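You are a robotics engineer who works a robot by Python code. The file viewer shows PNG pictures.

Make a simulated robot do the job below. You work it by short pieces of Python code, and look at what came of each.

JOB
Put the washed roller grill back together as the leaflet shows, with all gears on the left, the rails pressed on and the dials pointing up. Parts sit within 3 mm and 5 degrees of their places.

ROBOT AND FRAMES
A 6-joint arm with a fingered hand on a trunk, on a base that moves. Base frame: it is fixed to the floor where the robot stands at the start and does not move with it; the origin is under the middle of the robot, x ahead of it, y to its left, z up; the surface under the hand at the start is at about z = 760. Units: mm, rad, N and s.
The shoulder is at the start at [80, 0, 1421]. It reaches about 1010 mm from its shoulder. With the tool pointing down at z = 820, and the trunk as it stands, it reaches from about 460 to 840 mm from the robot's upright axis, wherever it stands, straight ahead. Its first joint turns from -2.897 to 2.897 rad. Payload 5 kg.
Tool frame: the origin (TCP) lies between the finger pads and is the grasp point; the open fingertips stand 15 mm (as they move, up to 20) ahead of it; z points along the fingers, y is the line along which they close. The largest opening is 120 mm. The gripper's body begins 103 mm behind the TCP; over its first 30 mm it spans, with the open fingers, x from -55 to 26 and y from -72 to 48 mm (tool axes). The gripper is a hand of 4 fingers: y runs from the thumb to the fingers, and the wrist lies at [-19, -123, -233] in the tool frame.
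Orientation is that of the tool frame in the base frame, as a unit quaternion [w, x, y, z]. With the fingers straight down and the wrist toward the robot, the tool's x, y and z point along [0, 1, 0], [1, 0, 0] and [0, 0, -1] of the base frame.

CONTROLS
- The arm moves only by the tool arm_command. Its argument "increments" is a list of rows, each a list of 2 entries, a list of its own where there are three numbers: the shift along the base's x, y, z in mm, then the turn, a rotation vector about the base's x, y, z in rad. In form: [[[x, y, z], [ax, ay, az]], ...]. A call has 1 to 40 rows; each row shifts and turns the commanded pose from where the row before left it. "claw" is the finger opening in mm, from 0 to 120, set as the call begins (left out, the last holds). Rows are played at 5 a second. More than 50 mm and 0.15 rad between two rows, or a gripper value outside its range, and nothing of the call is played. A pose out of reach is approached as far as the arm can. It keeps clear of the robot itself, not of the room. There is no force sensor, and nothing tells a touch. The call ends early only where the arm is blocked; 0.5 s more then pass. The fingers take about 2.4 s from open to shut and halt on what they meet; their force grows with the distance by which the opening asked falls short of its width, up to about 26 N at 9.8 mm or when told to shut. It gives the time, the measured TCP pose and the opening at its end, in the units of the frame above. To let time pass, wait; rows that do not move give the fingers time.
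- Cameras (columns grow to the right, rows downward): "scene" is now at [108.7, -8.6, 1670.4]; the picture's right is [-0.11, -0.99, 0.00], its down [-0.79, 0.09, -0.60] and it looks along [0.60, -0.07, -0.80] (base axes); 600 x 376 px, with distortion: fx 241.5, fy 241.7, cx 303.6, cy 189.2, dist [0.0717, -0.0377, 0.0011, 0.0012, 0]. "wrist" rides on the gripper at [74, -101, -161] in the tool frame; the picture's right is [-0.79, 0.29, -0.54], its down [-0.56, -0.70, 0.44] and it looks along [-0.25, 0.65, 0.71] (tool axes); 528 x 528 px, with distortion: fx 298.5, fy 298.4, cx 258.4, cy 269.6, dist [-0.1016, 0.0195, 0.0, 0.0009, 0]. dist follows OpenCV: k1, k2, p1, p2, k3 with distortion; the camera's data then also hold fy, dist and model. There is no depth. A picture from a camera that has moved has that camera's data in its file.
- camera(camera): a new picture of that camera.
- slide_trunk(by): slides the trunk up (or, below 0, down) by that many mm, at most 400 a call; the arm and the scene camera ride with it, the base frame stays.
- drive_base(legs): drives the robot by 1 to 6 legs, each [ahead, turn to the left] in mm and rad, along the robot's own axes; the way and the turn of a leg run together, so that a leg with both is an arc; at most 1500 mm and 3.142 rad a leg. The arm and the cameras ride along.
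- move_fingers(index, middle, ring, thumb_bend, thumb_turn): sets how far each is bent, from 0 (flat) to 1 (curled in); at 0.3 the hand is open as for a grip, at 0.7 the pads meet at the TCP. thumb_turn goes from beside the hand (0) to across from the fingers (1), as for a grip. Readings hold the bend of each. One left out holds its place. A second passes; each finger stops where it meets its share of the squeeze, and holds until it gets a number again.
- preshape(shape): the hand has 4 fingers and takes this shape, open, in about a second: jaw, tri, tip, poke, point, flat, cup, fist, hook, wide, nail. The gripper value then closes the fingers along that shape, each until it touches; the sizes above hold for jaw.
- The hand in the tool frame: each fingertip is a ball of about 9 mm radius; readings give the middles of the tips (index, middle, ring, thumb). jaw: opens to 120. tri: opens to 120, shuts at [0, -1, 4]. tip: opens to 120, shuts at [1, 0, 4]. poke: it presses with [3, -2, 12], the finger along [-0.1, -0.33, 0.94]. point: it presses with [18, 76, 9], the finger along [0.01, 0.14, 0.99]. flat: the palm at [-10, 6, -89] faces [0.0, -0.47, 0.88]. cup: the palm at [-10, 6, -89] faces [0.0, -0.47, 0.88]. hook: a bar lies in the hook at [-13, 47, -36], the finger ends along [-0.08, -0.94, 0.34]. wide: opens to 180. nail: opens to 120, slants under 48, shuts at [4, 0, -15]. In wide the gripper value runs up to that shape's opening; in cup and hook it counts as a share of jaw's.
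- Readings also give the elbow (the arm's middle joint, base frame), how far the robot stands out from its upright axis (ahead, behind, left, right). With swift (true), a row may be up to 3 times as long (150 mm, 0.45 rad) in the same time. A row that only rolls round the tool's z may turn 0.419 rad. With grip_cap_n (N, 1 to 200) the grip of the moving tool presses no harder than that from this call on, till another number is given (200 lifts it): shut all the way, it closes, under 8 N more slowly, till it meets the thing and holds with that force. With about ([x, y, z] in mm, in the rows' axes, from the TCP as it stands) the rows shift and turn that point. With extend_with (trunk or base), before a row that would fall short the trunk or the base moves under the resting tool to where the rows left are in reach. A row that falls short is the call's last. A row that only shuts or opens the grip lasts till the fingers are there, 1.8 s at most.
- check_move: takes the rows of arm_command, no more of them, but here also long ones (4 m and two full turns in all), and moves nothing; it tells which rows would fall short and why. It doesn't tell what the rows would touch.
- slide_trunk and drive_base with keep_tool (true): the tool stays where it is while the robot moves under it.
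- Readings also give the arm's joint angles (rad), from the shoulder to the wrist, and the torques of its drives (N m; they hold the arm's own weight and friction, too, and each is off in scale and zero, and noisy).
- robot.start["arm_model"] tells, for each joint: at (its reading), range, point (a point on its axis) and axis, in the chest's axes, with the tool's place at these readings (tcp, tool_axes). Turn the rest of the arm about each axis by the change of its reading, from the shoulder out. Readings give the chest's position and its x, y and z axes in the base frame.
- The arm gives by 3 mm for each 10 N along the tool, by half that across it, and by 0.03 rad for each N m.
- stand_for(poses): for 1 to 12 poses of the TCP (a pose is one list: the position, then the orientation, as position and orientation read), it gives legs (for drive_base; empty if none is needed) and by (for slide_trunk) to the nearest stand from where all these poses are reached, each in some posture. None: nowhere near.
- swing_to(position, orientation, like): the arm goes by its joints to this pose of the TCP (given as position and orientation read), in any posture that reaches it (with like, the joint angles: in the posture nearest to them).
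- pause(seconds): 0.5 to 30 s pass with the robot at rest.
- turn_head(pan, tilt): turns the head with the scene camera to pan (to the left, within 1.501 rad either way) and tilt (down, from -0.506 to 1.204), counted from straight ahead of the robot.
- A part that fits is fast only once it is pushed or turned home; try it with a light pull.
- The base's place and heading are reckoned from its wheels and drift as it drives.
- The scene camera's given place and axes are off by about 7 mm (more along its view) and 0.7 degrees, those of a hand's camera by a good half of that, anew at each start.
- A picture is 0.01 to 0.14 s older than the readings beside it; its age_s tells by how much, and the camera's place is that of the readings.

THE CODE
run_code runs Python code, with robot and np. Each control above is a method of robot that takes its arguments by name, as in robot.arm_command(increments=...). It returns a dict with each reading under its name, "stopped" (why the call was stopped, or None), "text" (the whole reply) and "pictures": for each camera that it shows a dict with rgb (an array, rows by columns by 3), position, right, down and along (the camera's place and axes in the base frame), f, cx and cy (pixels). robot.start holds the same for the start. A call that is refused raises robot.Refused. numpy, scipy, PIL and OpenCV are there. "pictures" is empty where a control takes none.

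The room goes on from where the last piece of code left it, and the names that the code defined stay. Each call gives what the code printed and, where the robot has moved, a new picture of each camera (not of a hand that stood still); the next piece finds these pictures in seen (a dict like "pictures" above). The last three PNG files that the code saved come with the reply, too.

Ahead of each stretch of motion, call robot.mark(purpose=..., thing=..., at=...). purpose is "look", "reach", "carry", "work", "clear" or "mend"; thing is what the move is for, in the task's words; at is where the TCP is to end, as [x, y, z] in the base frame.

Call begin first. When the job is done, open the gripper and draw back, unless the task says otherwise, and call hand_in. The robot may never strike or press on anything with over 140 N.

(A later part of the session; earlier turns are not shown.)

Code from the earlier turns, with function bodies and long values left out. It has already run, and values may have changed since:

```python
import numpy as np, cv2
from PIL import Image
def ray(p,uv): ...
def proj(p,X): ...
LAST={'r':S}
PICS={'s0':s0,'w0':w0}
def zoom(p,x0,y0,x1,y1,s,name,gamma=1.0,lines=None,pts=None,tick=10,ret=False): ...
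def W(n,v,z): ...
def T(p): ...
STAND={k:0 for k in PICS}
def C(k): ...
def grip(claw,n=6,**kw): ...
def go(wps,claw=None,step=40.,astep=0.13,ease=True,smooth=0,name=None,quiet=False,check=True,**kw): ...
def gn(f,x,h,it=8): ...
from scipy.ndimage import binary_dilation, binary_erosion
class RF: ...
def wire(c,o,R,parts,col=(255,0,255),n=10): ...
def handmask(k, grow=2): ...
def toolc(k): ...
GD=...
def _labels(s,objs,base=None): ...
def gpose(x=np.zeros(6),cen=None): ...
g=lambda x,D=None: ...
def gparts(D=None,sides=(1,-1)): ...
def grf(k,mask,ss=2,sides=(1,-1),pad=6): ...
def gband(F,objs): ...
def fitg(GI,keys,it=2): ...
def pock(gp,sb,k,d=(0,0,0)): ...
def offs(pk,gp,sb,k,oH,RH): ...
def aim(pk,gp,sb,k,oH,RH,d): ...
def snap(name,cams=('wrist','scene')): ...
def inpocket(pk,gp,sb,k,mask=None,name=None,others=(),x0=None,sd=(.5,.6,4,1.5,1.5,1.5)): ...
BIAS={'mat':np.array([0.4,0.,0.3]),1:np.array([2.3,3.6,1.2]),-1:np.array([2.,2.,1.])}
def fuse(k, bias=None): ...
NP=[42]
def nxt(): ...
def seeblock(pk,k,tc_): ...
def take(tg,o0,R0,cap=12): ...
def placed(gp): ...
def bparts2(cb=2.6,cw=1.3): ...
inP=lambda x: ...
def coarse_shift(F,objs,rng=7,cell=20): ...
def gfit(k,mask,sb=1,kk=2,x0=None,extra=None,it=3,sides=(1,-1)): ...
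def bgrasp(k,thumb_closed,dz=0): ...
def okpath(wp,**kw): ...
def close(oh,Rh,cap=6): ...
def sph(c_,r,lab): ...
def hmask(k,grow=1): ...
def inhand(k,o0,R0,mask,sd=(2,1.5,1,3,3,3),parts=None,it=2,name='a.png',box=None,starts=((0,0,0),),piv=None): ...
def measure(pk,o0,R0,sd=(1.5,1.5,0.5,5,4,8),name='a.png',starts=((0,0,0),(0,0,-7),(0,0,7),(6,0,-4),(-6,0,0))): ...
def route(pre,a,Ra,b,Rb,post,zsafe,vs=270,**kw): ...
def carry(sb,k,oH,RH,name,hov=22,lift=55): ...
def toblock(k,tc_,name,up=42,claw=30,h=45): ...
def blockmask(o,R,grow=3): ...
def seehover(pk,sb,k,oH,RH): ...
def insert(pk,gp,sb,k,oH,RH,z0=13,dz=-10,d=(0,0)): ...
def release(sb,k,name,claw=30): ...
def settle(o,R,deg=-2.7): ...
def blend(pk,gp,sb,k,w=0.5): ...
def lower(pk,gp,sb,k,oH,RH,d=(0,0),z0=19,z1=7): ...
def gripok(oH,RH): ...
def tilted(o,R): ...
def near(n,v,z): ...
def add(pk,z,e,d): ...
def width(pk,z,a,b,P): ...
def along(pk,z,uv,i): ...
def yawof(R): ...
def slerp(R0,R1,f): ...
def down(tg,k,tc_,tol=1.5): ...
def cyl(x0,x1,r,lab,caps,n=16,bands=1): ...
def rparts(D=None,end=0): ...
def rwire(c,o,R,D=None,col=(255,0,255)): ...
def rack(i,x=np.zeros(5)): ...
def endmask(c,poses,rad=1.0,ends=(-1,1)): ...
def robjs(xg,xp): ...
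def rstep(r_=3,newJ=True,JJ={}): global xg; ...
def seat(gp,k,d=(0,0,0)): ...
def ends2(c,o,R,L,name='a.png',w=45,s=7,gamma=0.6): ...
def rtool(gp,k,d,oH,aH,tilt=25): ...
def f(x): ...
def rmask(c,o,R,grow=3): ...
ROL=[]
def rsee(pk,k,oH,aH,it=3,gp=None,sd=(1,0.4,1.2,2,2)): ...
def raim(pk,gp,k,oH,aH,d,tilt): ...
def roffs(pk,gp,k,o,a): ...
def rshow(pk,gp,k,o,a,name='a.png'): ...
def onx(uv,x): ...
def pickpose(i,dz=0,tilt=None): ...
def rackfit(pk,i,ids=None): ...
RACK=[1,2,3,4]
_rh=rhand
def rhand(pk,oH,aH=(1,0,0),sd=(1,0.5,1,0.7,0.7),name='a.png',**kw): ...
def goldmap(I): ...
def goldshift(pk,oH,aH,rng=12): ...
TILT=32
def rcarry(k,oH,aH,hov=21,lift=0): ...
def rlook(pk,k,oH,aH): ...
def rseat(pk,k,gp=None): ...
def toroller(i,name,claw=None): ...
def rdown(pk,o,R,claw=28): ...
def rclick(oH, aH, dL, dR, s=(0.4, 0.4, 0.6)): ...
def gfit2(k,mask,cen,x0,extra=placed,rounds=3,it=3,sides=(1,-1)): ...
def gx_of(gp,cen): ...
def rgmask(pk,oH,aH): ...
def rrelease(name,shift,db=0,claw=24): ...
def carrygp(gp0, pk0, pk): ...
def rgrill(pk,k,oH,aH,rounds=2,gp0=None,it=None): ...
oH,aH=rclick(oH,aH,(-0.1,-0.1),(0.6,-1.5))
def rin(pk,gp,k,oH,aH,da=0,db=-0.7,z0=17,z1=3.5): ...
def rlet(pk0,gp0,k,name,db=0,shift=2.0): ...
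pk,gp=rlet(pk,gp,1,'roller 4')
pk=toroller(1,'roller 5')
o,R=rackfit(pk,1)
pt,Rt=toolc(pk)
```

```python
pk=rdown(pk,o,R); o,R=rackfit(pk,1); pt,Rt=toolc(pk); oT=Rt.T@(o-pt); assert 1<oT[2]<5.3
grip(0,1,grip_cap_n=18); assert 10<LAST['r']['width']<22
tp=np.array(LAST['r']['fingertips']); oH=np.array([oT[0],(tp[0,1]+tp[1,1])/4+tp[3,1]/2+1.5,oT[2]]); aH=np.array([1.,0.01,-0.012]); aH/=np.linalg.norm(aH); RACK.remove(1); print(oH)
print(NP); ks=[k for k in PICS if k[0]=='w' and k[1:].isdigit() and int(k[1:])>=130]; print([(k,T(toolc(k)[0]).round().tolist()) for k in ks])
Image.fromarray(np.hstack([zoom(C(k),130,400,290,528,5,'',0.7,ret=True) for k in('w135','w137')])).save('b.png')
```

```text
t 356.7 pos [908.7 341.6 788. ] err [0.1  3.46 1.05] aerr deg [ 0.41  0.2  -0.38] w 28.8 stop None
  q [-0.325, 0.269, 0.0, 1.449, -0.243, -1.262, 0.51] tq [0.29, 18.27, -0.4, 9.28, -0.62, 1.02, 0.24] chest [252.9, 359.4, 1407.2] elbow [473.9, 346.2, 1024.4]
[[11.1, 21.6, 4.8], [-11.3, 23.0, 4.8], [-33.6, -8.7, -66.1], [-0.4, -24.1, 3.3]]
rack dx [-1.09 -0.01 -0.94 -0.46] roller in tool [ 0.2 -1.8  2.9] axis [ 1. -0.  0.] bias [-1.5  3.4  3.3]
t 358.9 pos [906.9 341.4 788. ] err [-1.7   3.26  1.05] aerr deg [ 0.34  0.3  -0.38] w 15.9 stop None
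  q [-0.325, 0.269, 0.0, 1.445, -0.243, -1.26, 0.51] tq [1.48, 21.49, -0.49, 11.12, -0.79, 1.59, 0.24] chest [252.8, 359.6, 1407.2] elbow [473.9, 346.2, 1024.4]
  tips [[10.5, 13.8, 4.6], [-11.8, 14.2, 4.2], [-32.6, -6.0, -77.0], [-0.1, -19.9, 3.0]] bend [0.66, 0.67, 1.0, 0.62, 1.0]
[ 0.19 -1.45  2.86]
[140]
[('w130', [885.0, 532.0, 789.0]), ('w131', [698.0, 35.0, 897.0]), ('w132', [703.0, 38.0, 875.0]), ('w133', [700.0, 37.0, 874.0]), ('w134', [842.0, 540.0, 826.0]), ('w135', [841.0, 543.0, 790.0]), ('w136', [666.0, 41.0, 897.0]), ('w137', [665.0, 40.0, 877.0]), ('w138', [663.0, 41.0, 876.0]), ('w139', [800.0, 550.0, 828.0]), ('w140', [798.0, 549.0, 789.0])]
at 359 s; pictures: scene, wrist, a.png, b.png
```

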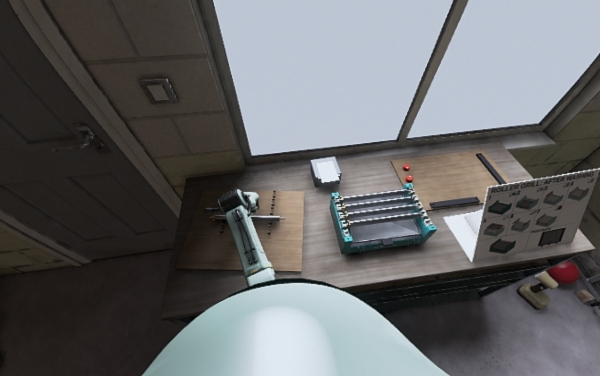

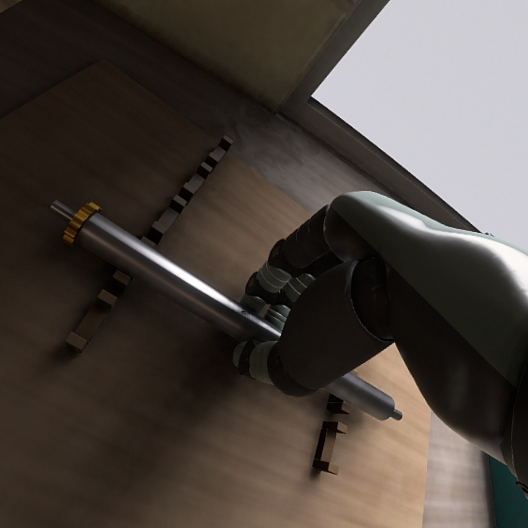

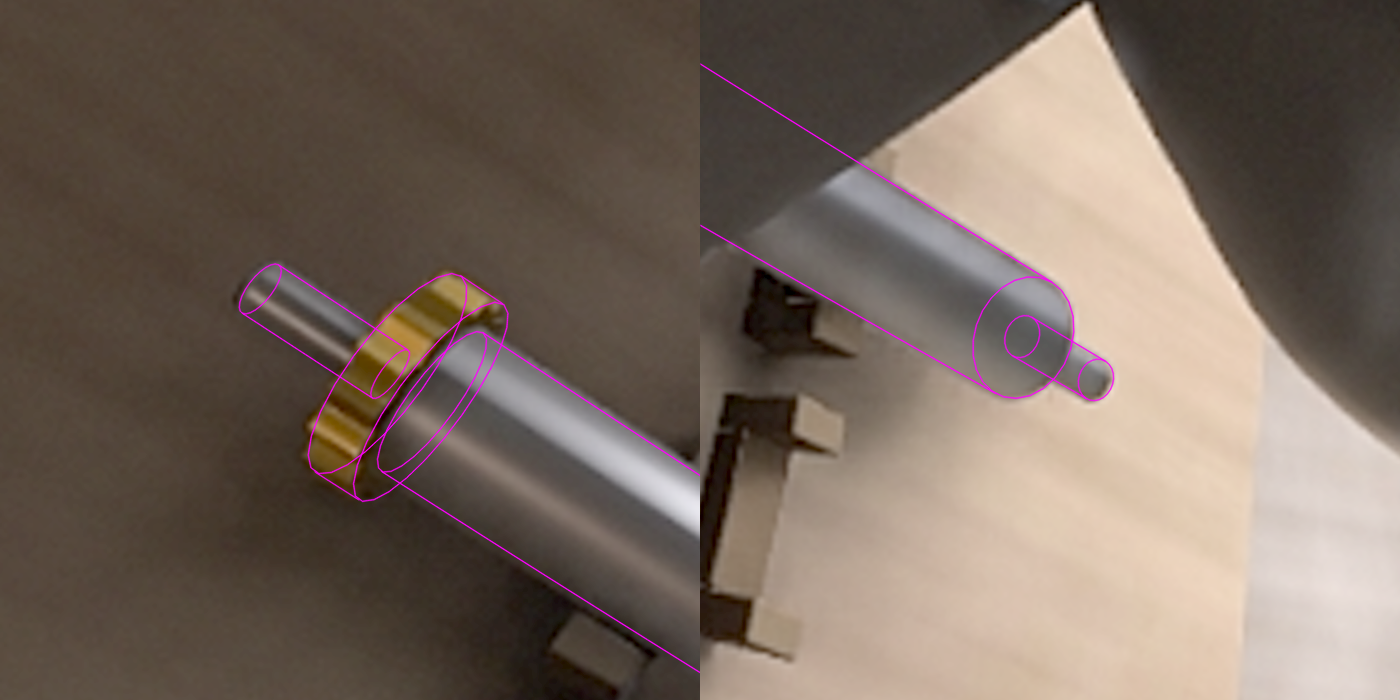

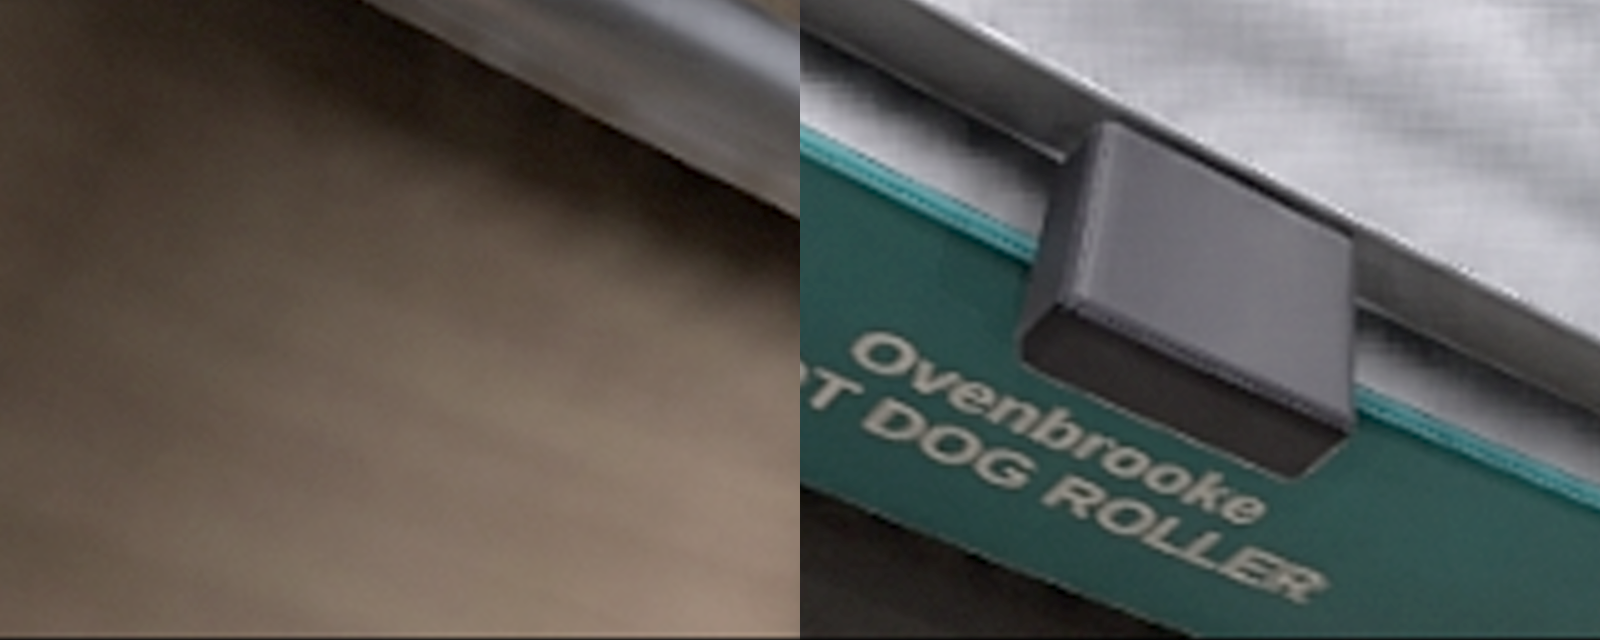

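```python
robot.mark(purpose='carry',thing='roller 5',at=seat(gpose(),0)[0].tolist())
pk=rcarry(0,oH,aH,hov=23,lift=30); gp=rgrill(pk,0,oH,aH); roffs(pk,gp,0,oH,aH); rshow(pk,gp,0,oH,aH)
```

```text
t 363.6 pos [ 620.5 -114.3  895.1] err [0.34 2.87 1.85] aerr deg [ 0.13  0.14 -0.01] w 15.4 stop None
  q [1.138, 0.099, 0.0, 1.651, 1.112, -1.269, -1.258] tq [0.83, 14.74, -0.24, 10.27, 2.11, 0.66, 0.28] chest [253.0, 358.9, 1406.7] elbow [339.6, 261.3, 1006.0]
[[10.5, 13.8, 4.6], [-11.8, 14.2, 4.2], [-33.3, -5.7, -78.0], [-0.1, -19.9, 3.0]]
grill dx [1.52 1.22 0.69 0.07 0.05 0.01] cost 0.218
ends - seat  L [ 1.67 -0.79 22.51] R [ 1.13 -0.79 22.61] bias [-1.9  0.1  0.4]
at 364 s; pictures: scene, wrist, a.png
```

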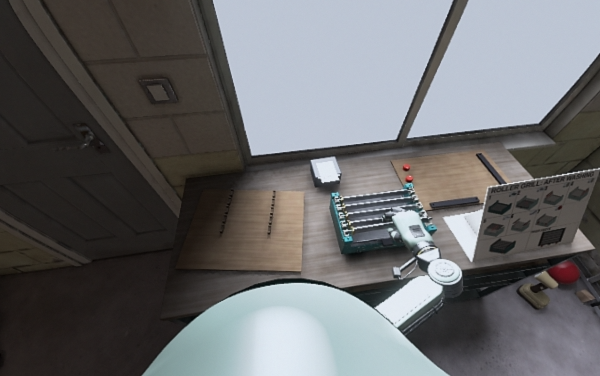

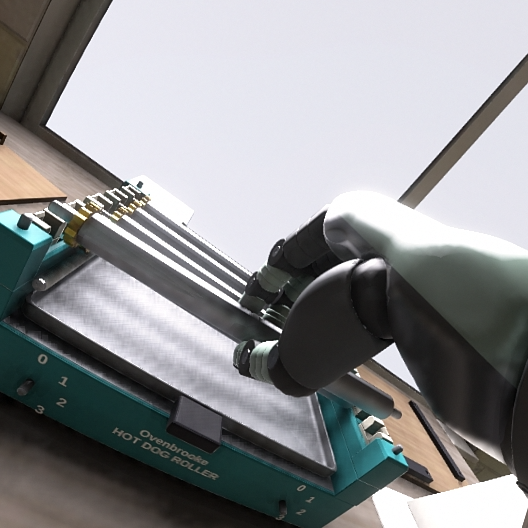

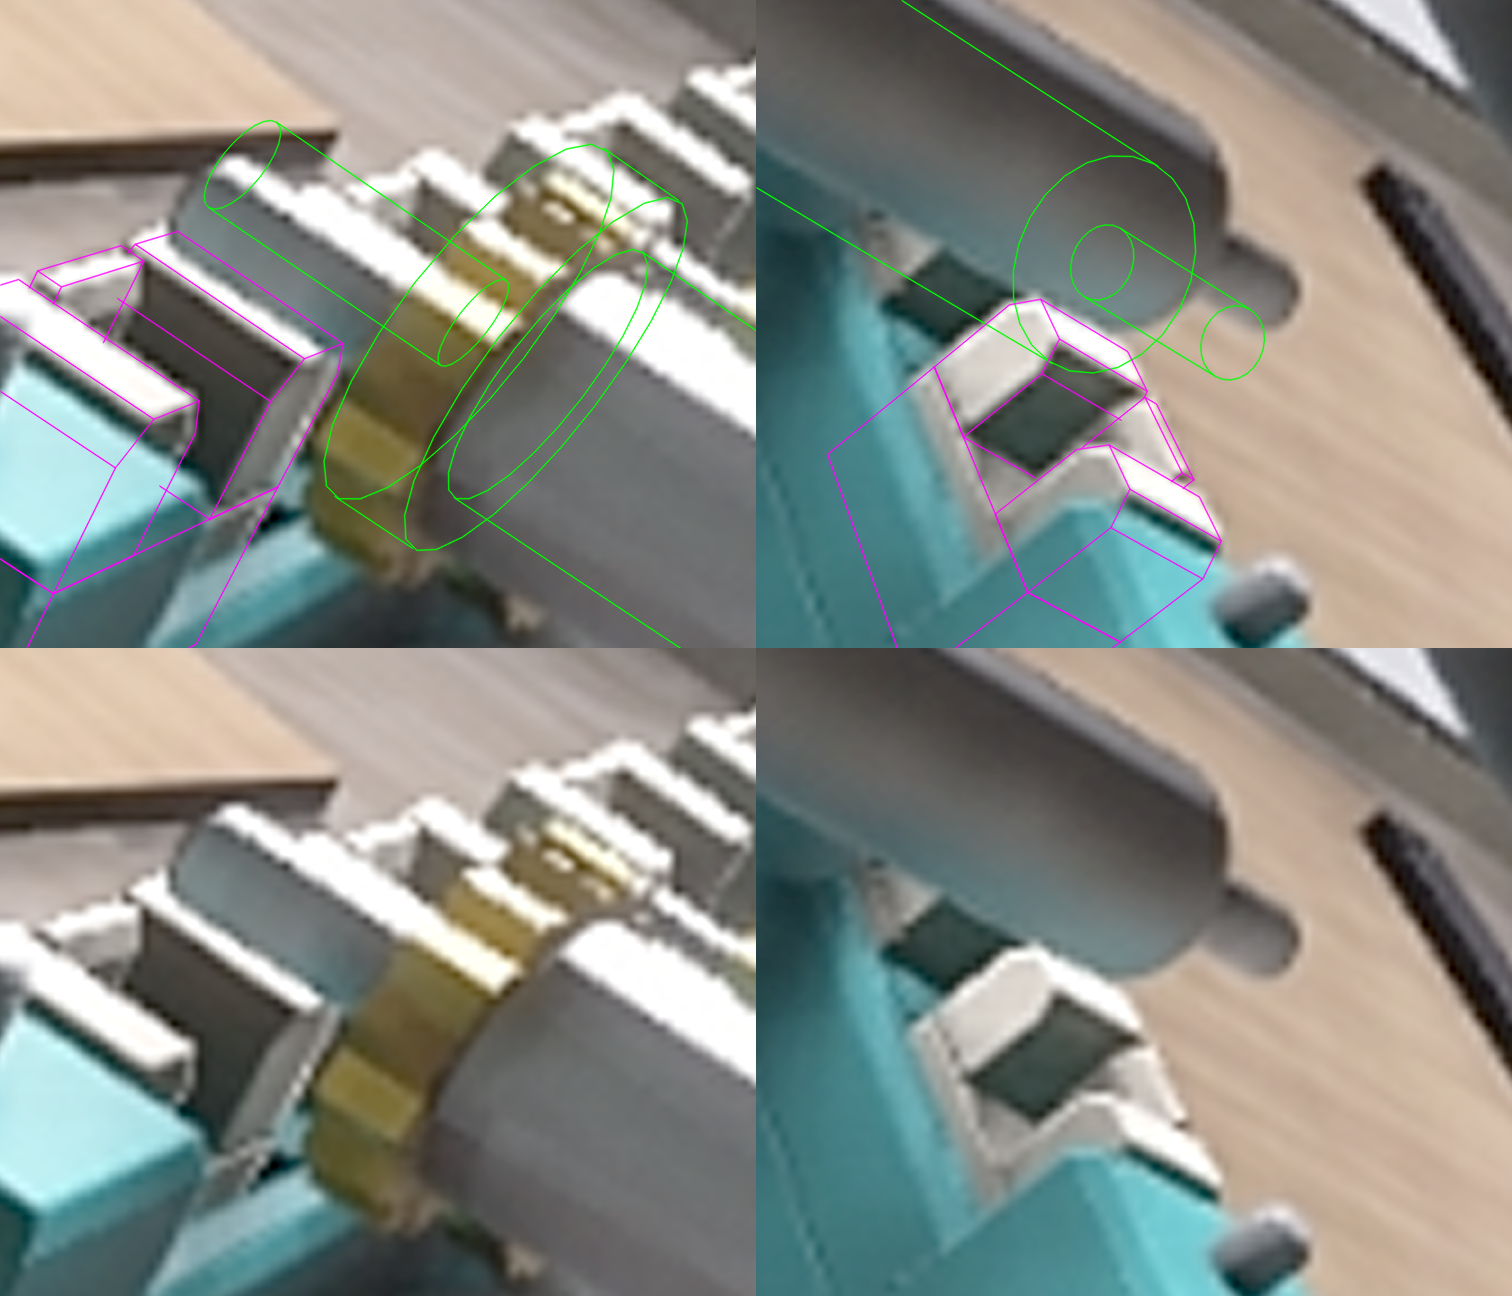

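```python
oH,aH=rclick(oH,aH,(-35/9,38/9),(34/9,-49/9)); roffs(pk,gp,0,oH,aH); pkH=pk; gpH=gp
pk,gp=rin(pk,gp,0,oH,aH,db=-1.0,z0=18)
```

```text
click [ 0.3  -0.99  1.91] [152.8  -3.1   2.7] [-152.2    1.1    1.2] res [-0.   0.3 -0.3  0.3]
ends - seat  L [-0.13 -0.73 19.51] R [ 2.71 -0.61 27.71] bias [-1.9  0.1  0.4]
t 365.7 pos [ 618.4 -112.9  875.7] err [-0.39  4.3   2.56] aerr deg [ 0.01  0.41 -0.1 ] w 15.4 stop None
  q [1.147, 0.096, 0.0, 1.595, 1.136, -1.25, -1.293] tq [1.33, 14.66, -0.39, 9.4, 2.15, 0.45, 0.25] chest [253.0, 358.7, 1406.7] elbow [342.8, 262.7, 1004.9]
[[10.5, 13.8, 4.6], [-12.1, 15.5, 3.9], [-33.3, -5.7, -78.0], [-0.1, -19.9, 3.0]]
grill dx [2.05 3.19 1.37 0.14 0.08 0.16] cost 0.22
ends - seat  L [-1.55  0.24  3.71] R [-1.6   0.24  4.11] bias [-3.1  1.6  0.8]
at 366 s; pictures: scene, wrist, a.png
```

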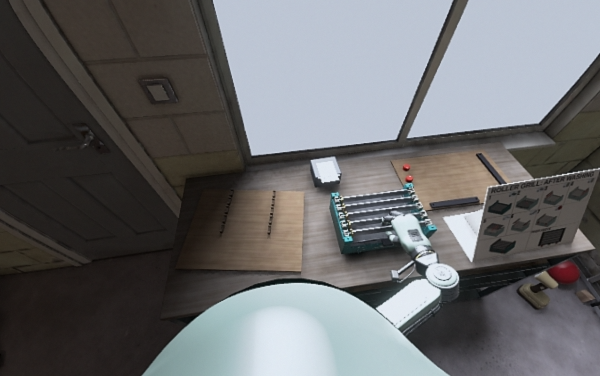

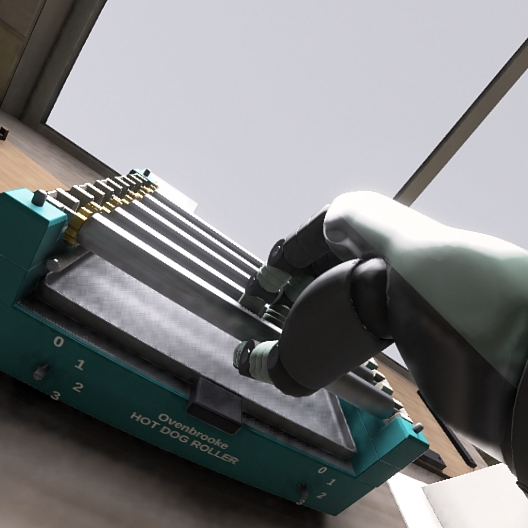

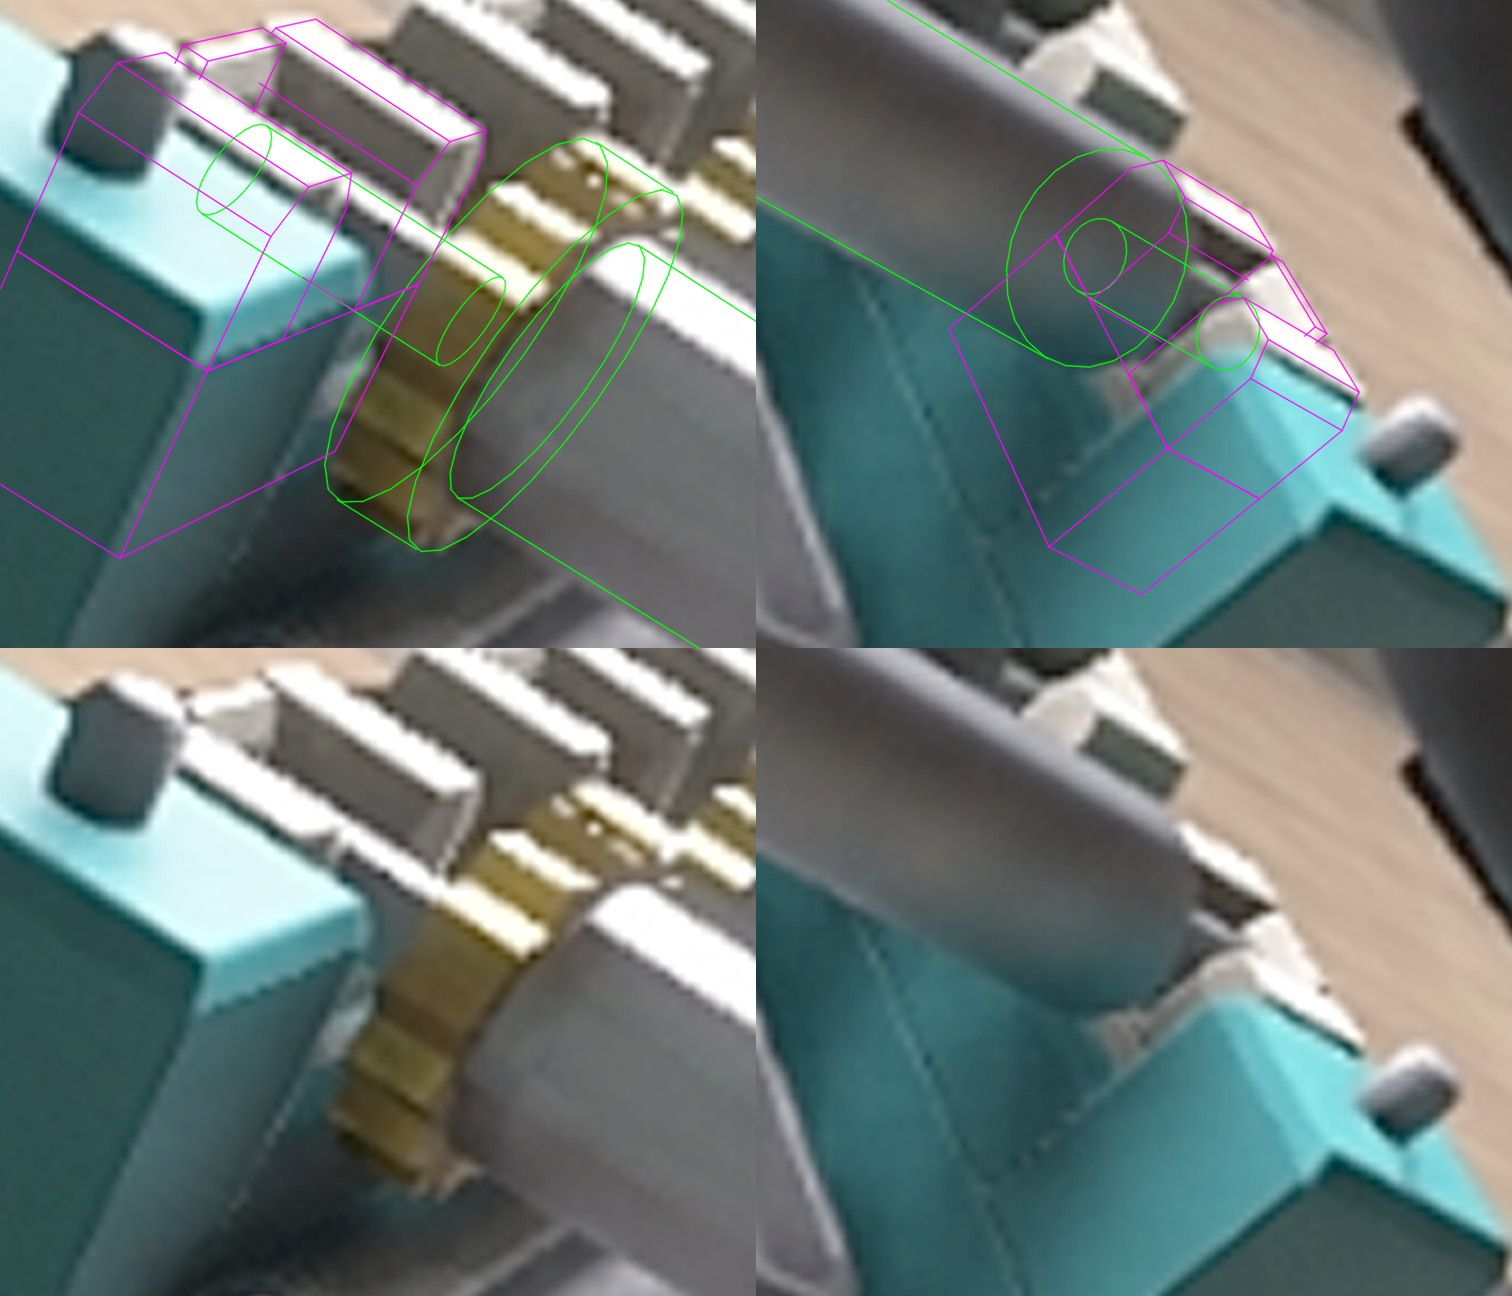

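```python
pkI=pk; gpI=gp; pk,gp=rlet(pk,gp,0,'roller 5',shift=1.2); pkJ,gpJ=pk,gp; print(pkH,pkI,pkJ)
ims=[]
for k in (pkH,pkI):
    c=C(k); ims.append(np.hstack([zoom(c,0,325,100,425,8,'',0.55,ret=True),zoom(c,245,428,345,528,8,'',0.55,ret=True)]))
Image.fromarray(np.vstack(ims)).save('b.png')
```

```text
t 367.8 pos [ 617.2 -112.6  873.9] err [-0.61  4.34  1.4 ] aerr deg [ 0.01  0.41 -0.1 ] w 24.7 stop None
  q [1.148, 0.096, 0.0, 1.593, 1.136, -1.251, -1.295] tq [0.78, 14.62, -0.36, 8.95, 2.0, 0.39, 0.19] chest [252.7, 359.0, 1406.7] elbow [342.8, 262.7, 1004.9]
[[10.9, 20.3, 4.5], [-11.7, 19.9, 5.0], [-32.6, -5.7, -75.7], [0.1, -22.2, 3.4]]
grill dx [1.79 1.58 0.33 0.12 0.08 0.04] cost 0.23
seat in tool [ 0.3 -0.4  6.1]
w141 w142 w143
at 368 s; pictures: scene, wrist, a.png, b.png
```

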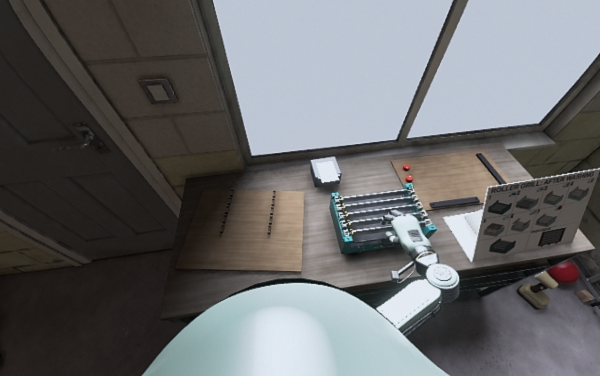

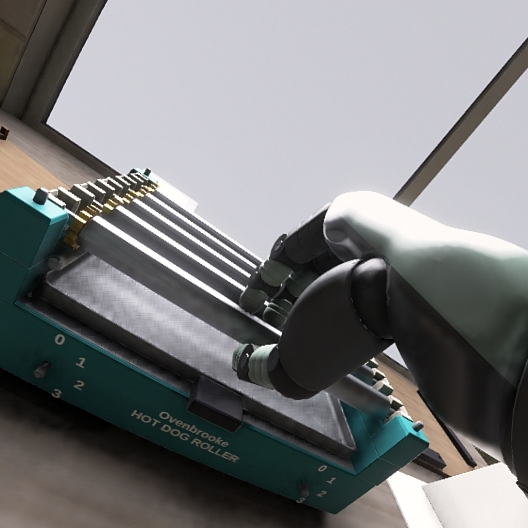

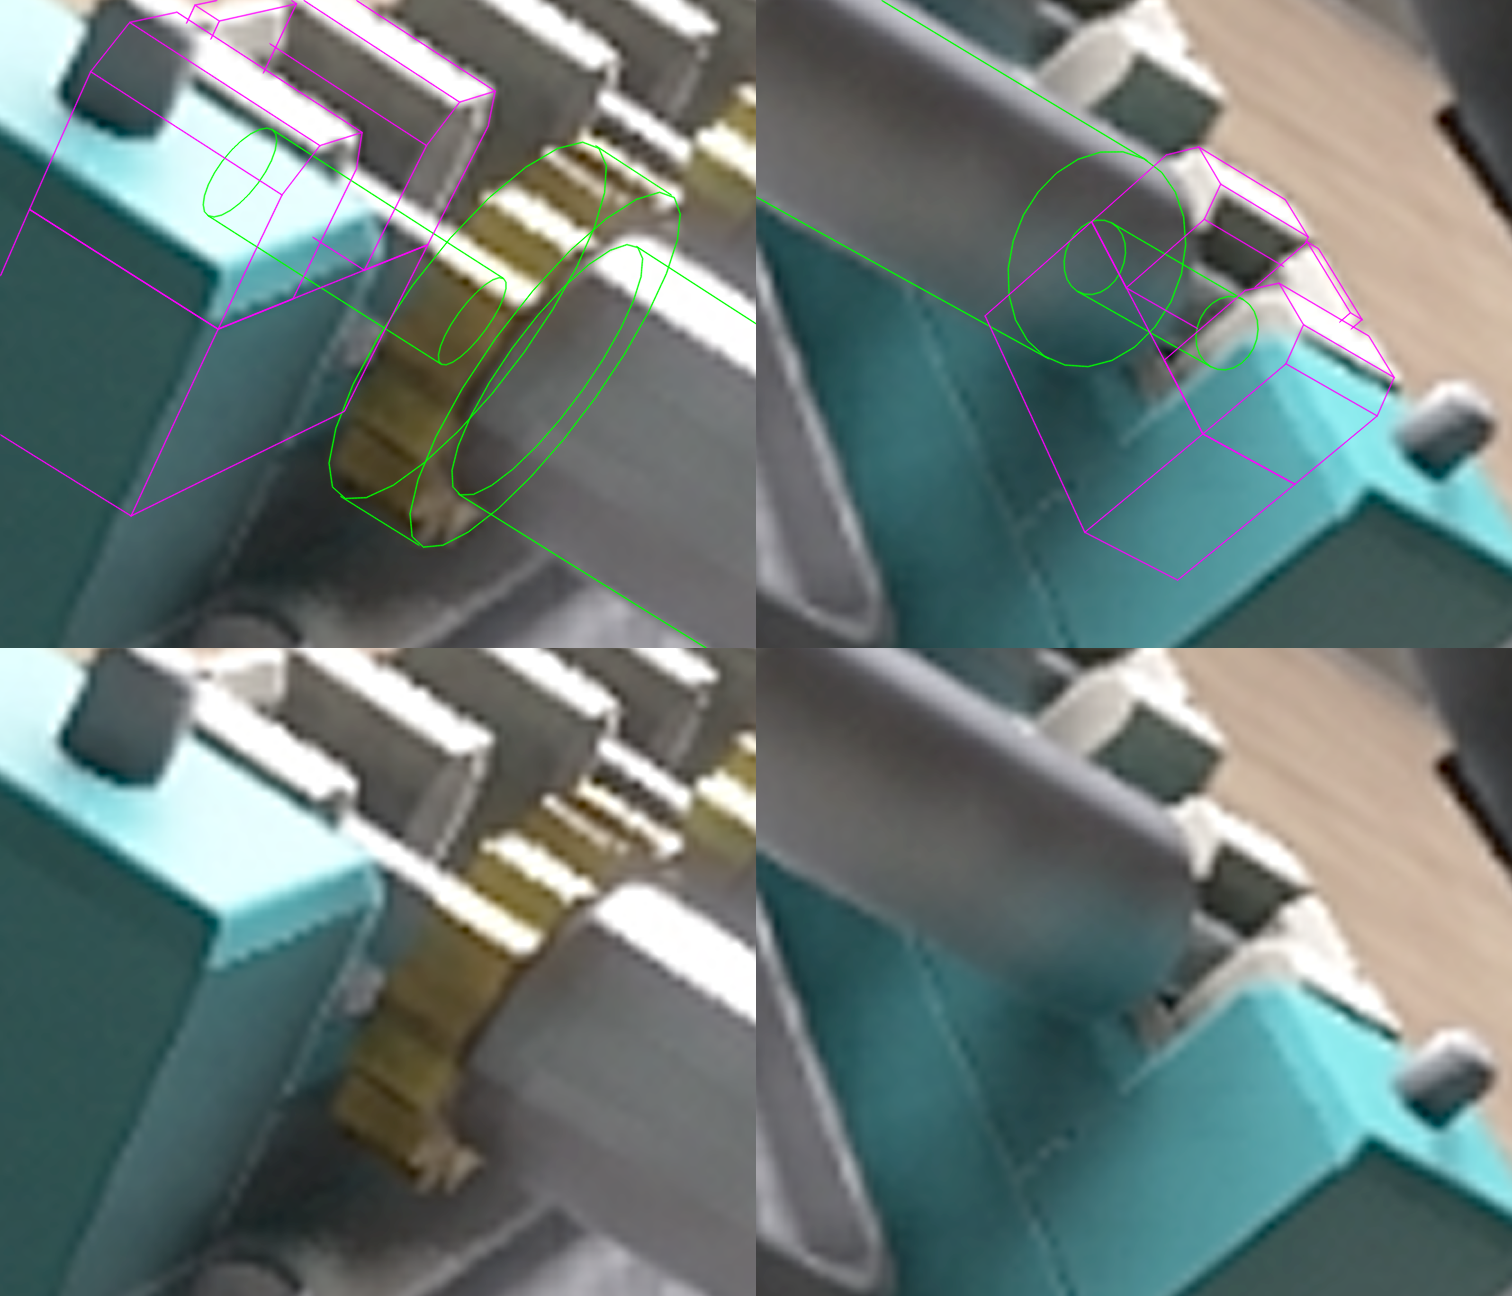

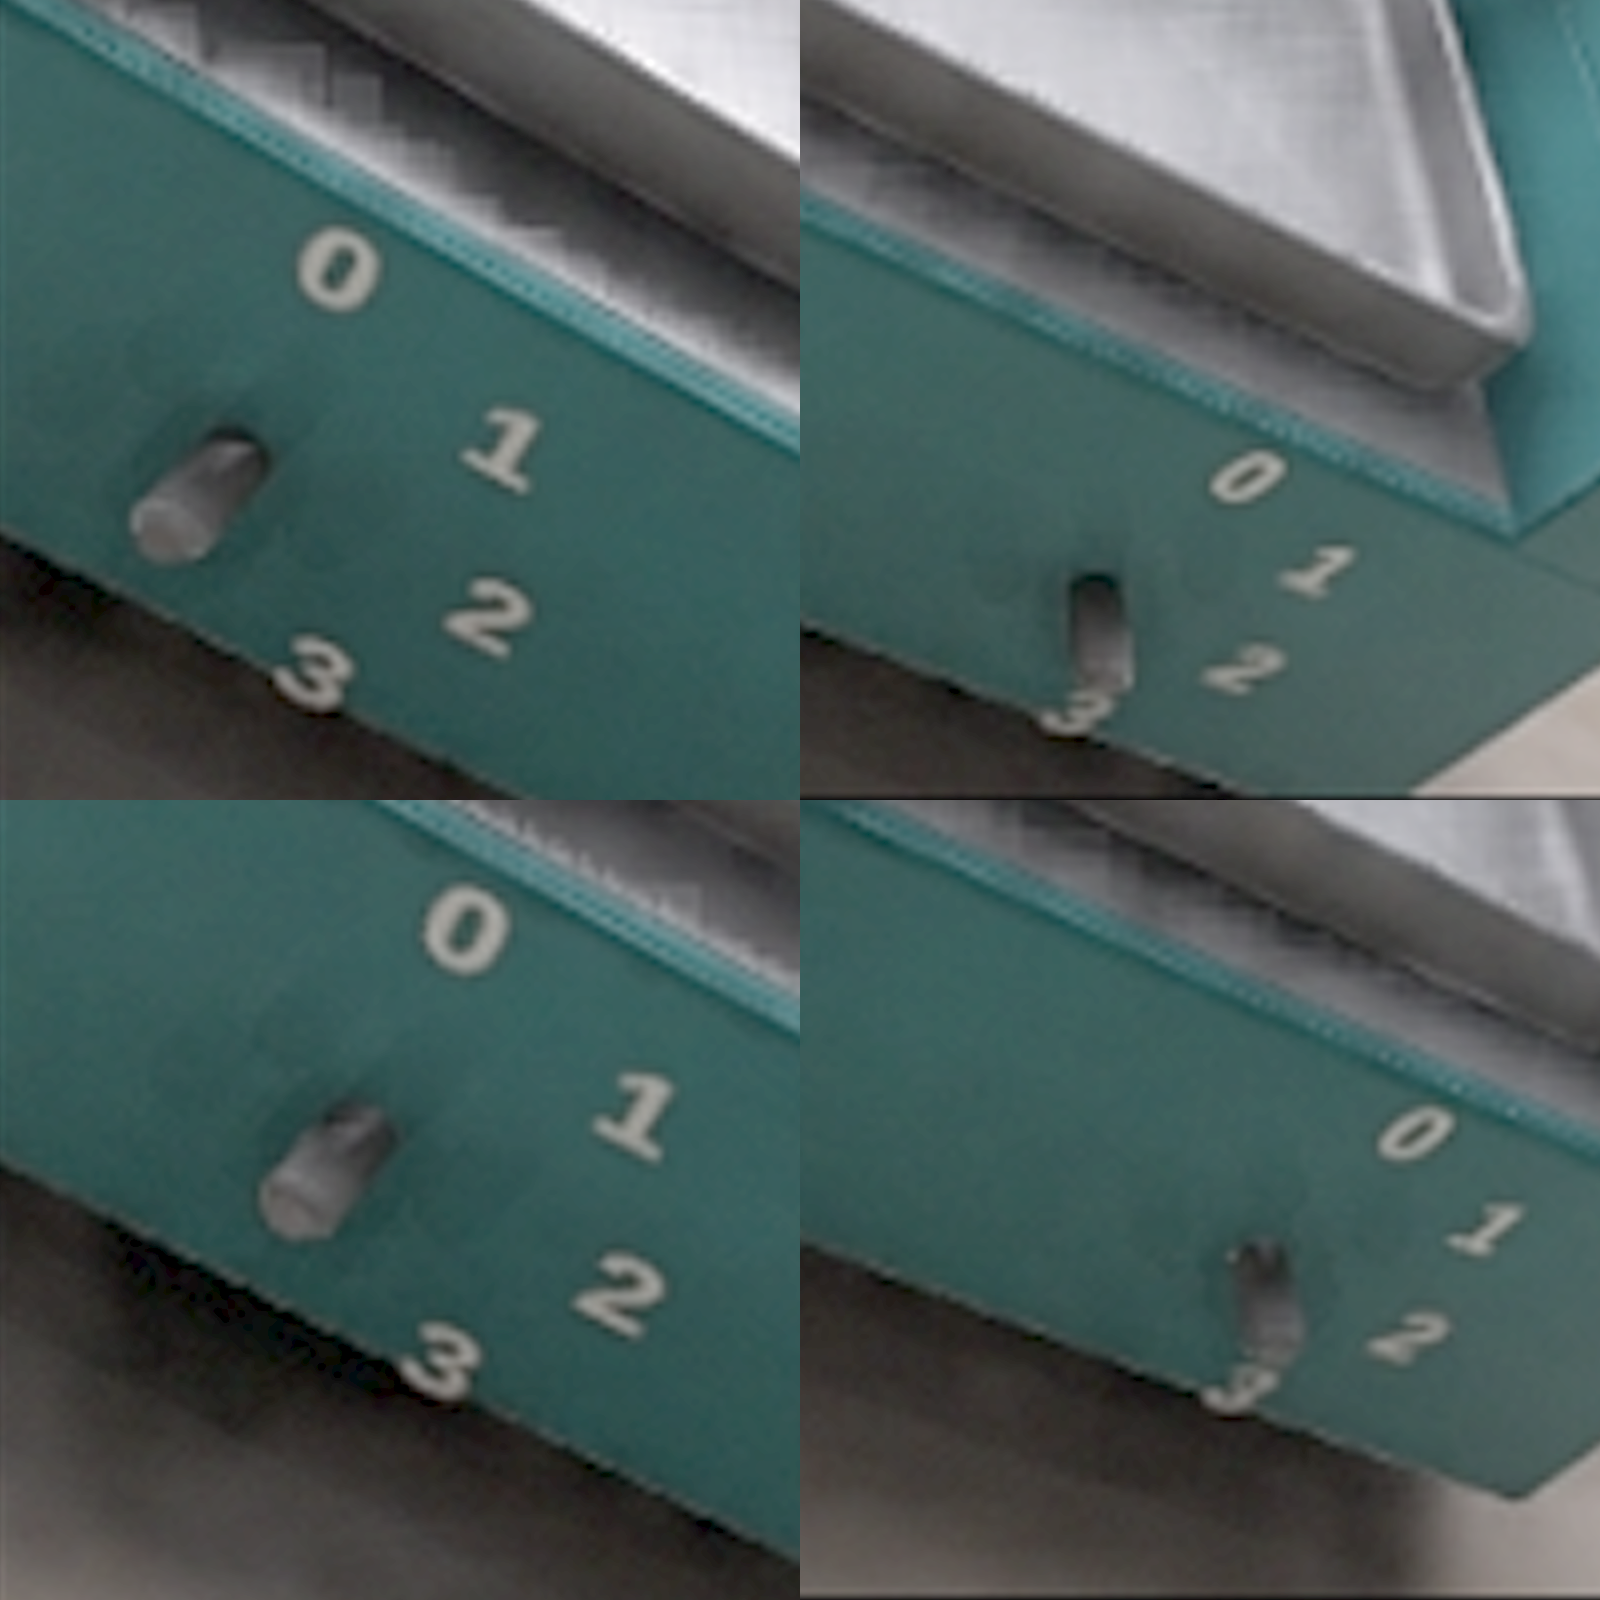

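```python
GP={'w141':gpH,'w142':gpI,'w143':gpJ}
def onplane(c,gp,uv,ax,val):
    o=gp[1].T@(c['position']-gp[0]); d=gp[1].T@ray(c,uv)[0]; return o+d*(val-o[ax])/d[ax]
for k,pts in(('w141',[(29.4,382.7),(282.1,503),(42.3,358.5),(301,487.8)]),('w142',[(45.25,366.9),(302.5,486.1),(58.3,341.3),(321.8,469.8)])):
    print(k,[onplane(C(k),GP[k],u,0,-GD['A']).round(1).tolist() for u in pts])
def shaftfit(sb,x0):
    FF=[]
    for k,gp in GP.items():
        c=C(k); u=proj(c,gp[0]+gp[1]@[-112,x0[0],x0[1]])[0]; M=np.ones((528,528),bool)
        I=c['rgb'].astype(int); M&=~binary_dilation((I.min(2)>np.median(I[int(u[1])-14:int(u[1])+14,int(u[0])-14:int(u[0])+14,1])*1.55),iterations=1)
        FF.append((RF(c,[u[0]-16,u[1]-18,u[0]+16,u[1]+18],M,ss=4),gp))
    g=lambda x,gp:[(gp[0]+gp[1]@[-GD['A'],x[0],x[1]],gp[1],[cyl(-x[2],0,x[3],1,[2,1])],0)]
    f=lambda x:np.concatenate([F.res(g(x,gp),sc=0.03) for F,gp in FF]); x=np.array(x0,float)
    for r_ in(3,2):
        for F,gp in FF: F.band(g(x,gp),r=r_)
        x,cs=gn(f,x,[.3,.3,.4,.2],6)
    print(sb,x.round(2)); return x,np.hstack([zoom(F.c,*F.box[:2],F.box[0]+32,F.box[1]+34,14,'',0.55,lines=wire(F.c,*g(x,gp)[0][:3]),ret=True) for F,gp in FF])
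xl,a_=shaftfit(1,[100,-73,13,3]); xr,b_=shaftfit(-1,[-100,-73,13,3]); Image.fromarray(np.vstack([a_,b_])).save('a.png')
```

```text
w141 [[-104.8, 105.2, -73.6], [-104.8, -107.5, -74.4], [-104.8, 105.4, -49.0], [-104.8, -106.2, -49.5]]
w142 [[-104.8, 105.1, -73.1], [-104.8, -106.9, -73.9], [-104.8, 105.3, -49.2], [-104.8, -106.0, -49.4]]
1 [ 97.66 -72.24  12.29   4.44]
-1 [-96.02 -69.12  16.46   1.55]
at 368 s; pictures: a.png
```

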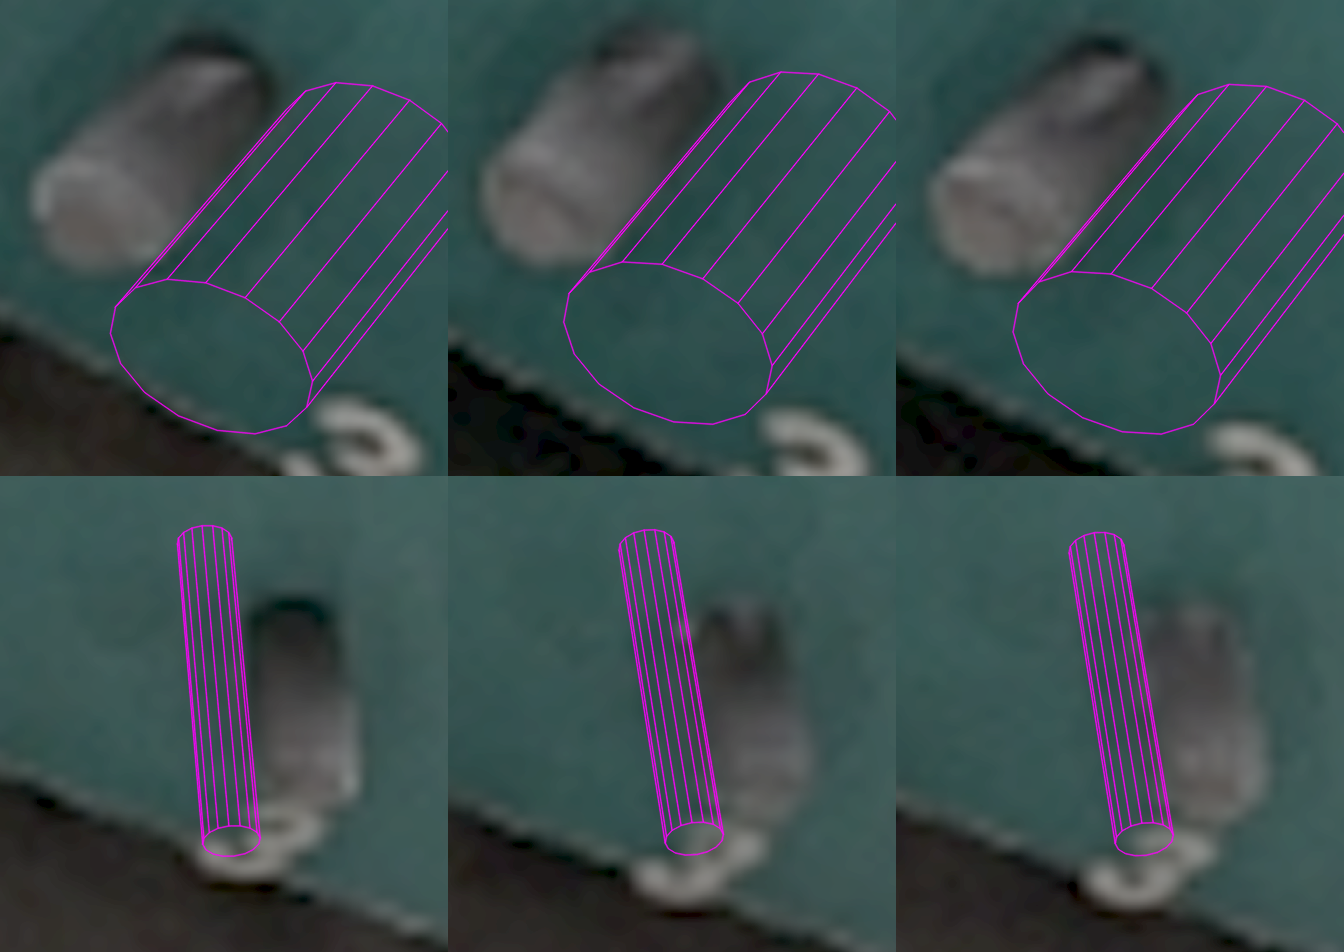

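```python
xl,a_=shaftfit(1,[105.2,-73.4,10,2.9]); xr,b_=shaftfit(-1,[-107,-74,10,2.9]); Image.fromarray(np.vstack([a_,b_])).save('a.png')
ims=[]
for k in('w106','w108'):
    c=C(k); ims.append(zoom(c,20,50,300,320,3.2,'',0.8,ret=True))
Image.fromarray(np.hstack(ims)).save('b.png')
DA=W(968,-201,784); DB=W(899,-186,784); PTS=np.array([DA,DB,W(751,-229,776),W(753,-420,776),W(997,-583,776),W(807,-586,776)])
for k in PICS:
    if k[0]=='w' and k[1:].isdigit():
        c=C(k); d=(PTS-c['position'])@c['along']; u=proj(c,PTS); vis=(d>0.6*np.linalg.norm(PTS-c['position'],axis=1))&(u>5).all(1)&(u<523).all(1)
        M=handmask(k,0) if 'fingertips' in PICS[k].get('rd',{}) else np.ones((528,528),bool); vis&=np.array([M[int(np.clip(b,0,527)),int(np.clip(a,0,527))] for a,b in u])
        if vis.sum()>2: print(k,STAND.get(k),vis.astype(int),np.linalg.norm(PTS-c['position'],axis=1).round())
```

```text
1 [105.75 -76.07   6.18   2.91]
-1 [-105.31  -72.08   10.04    2.79]
w0 0 [1 1 1 0 1 0] [ 799.  753.  732.  888. 1107. 1045.]
at 368 s; pictures: a.png, b.png
```

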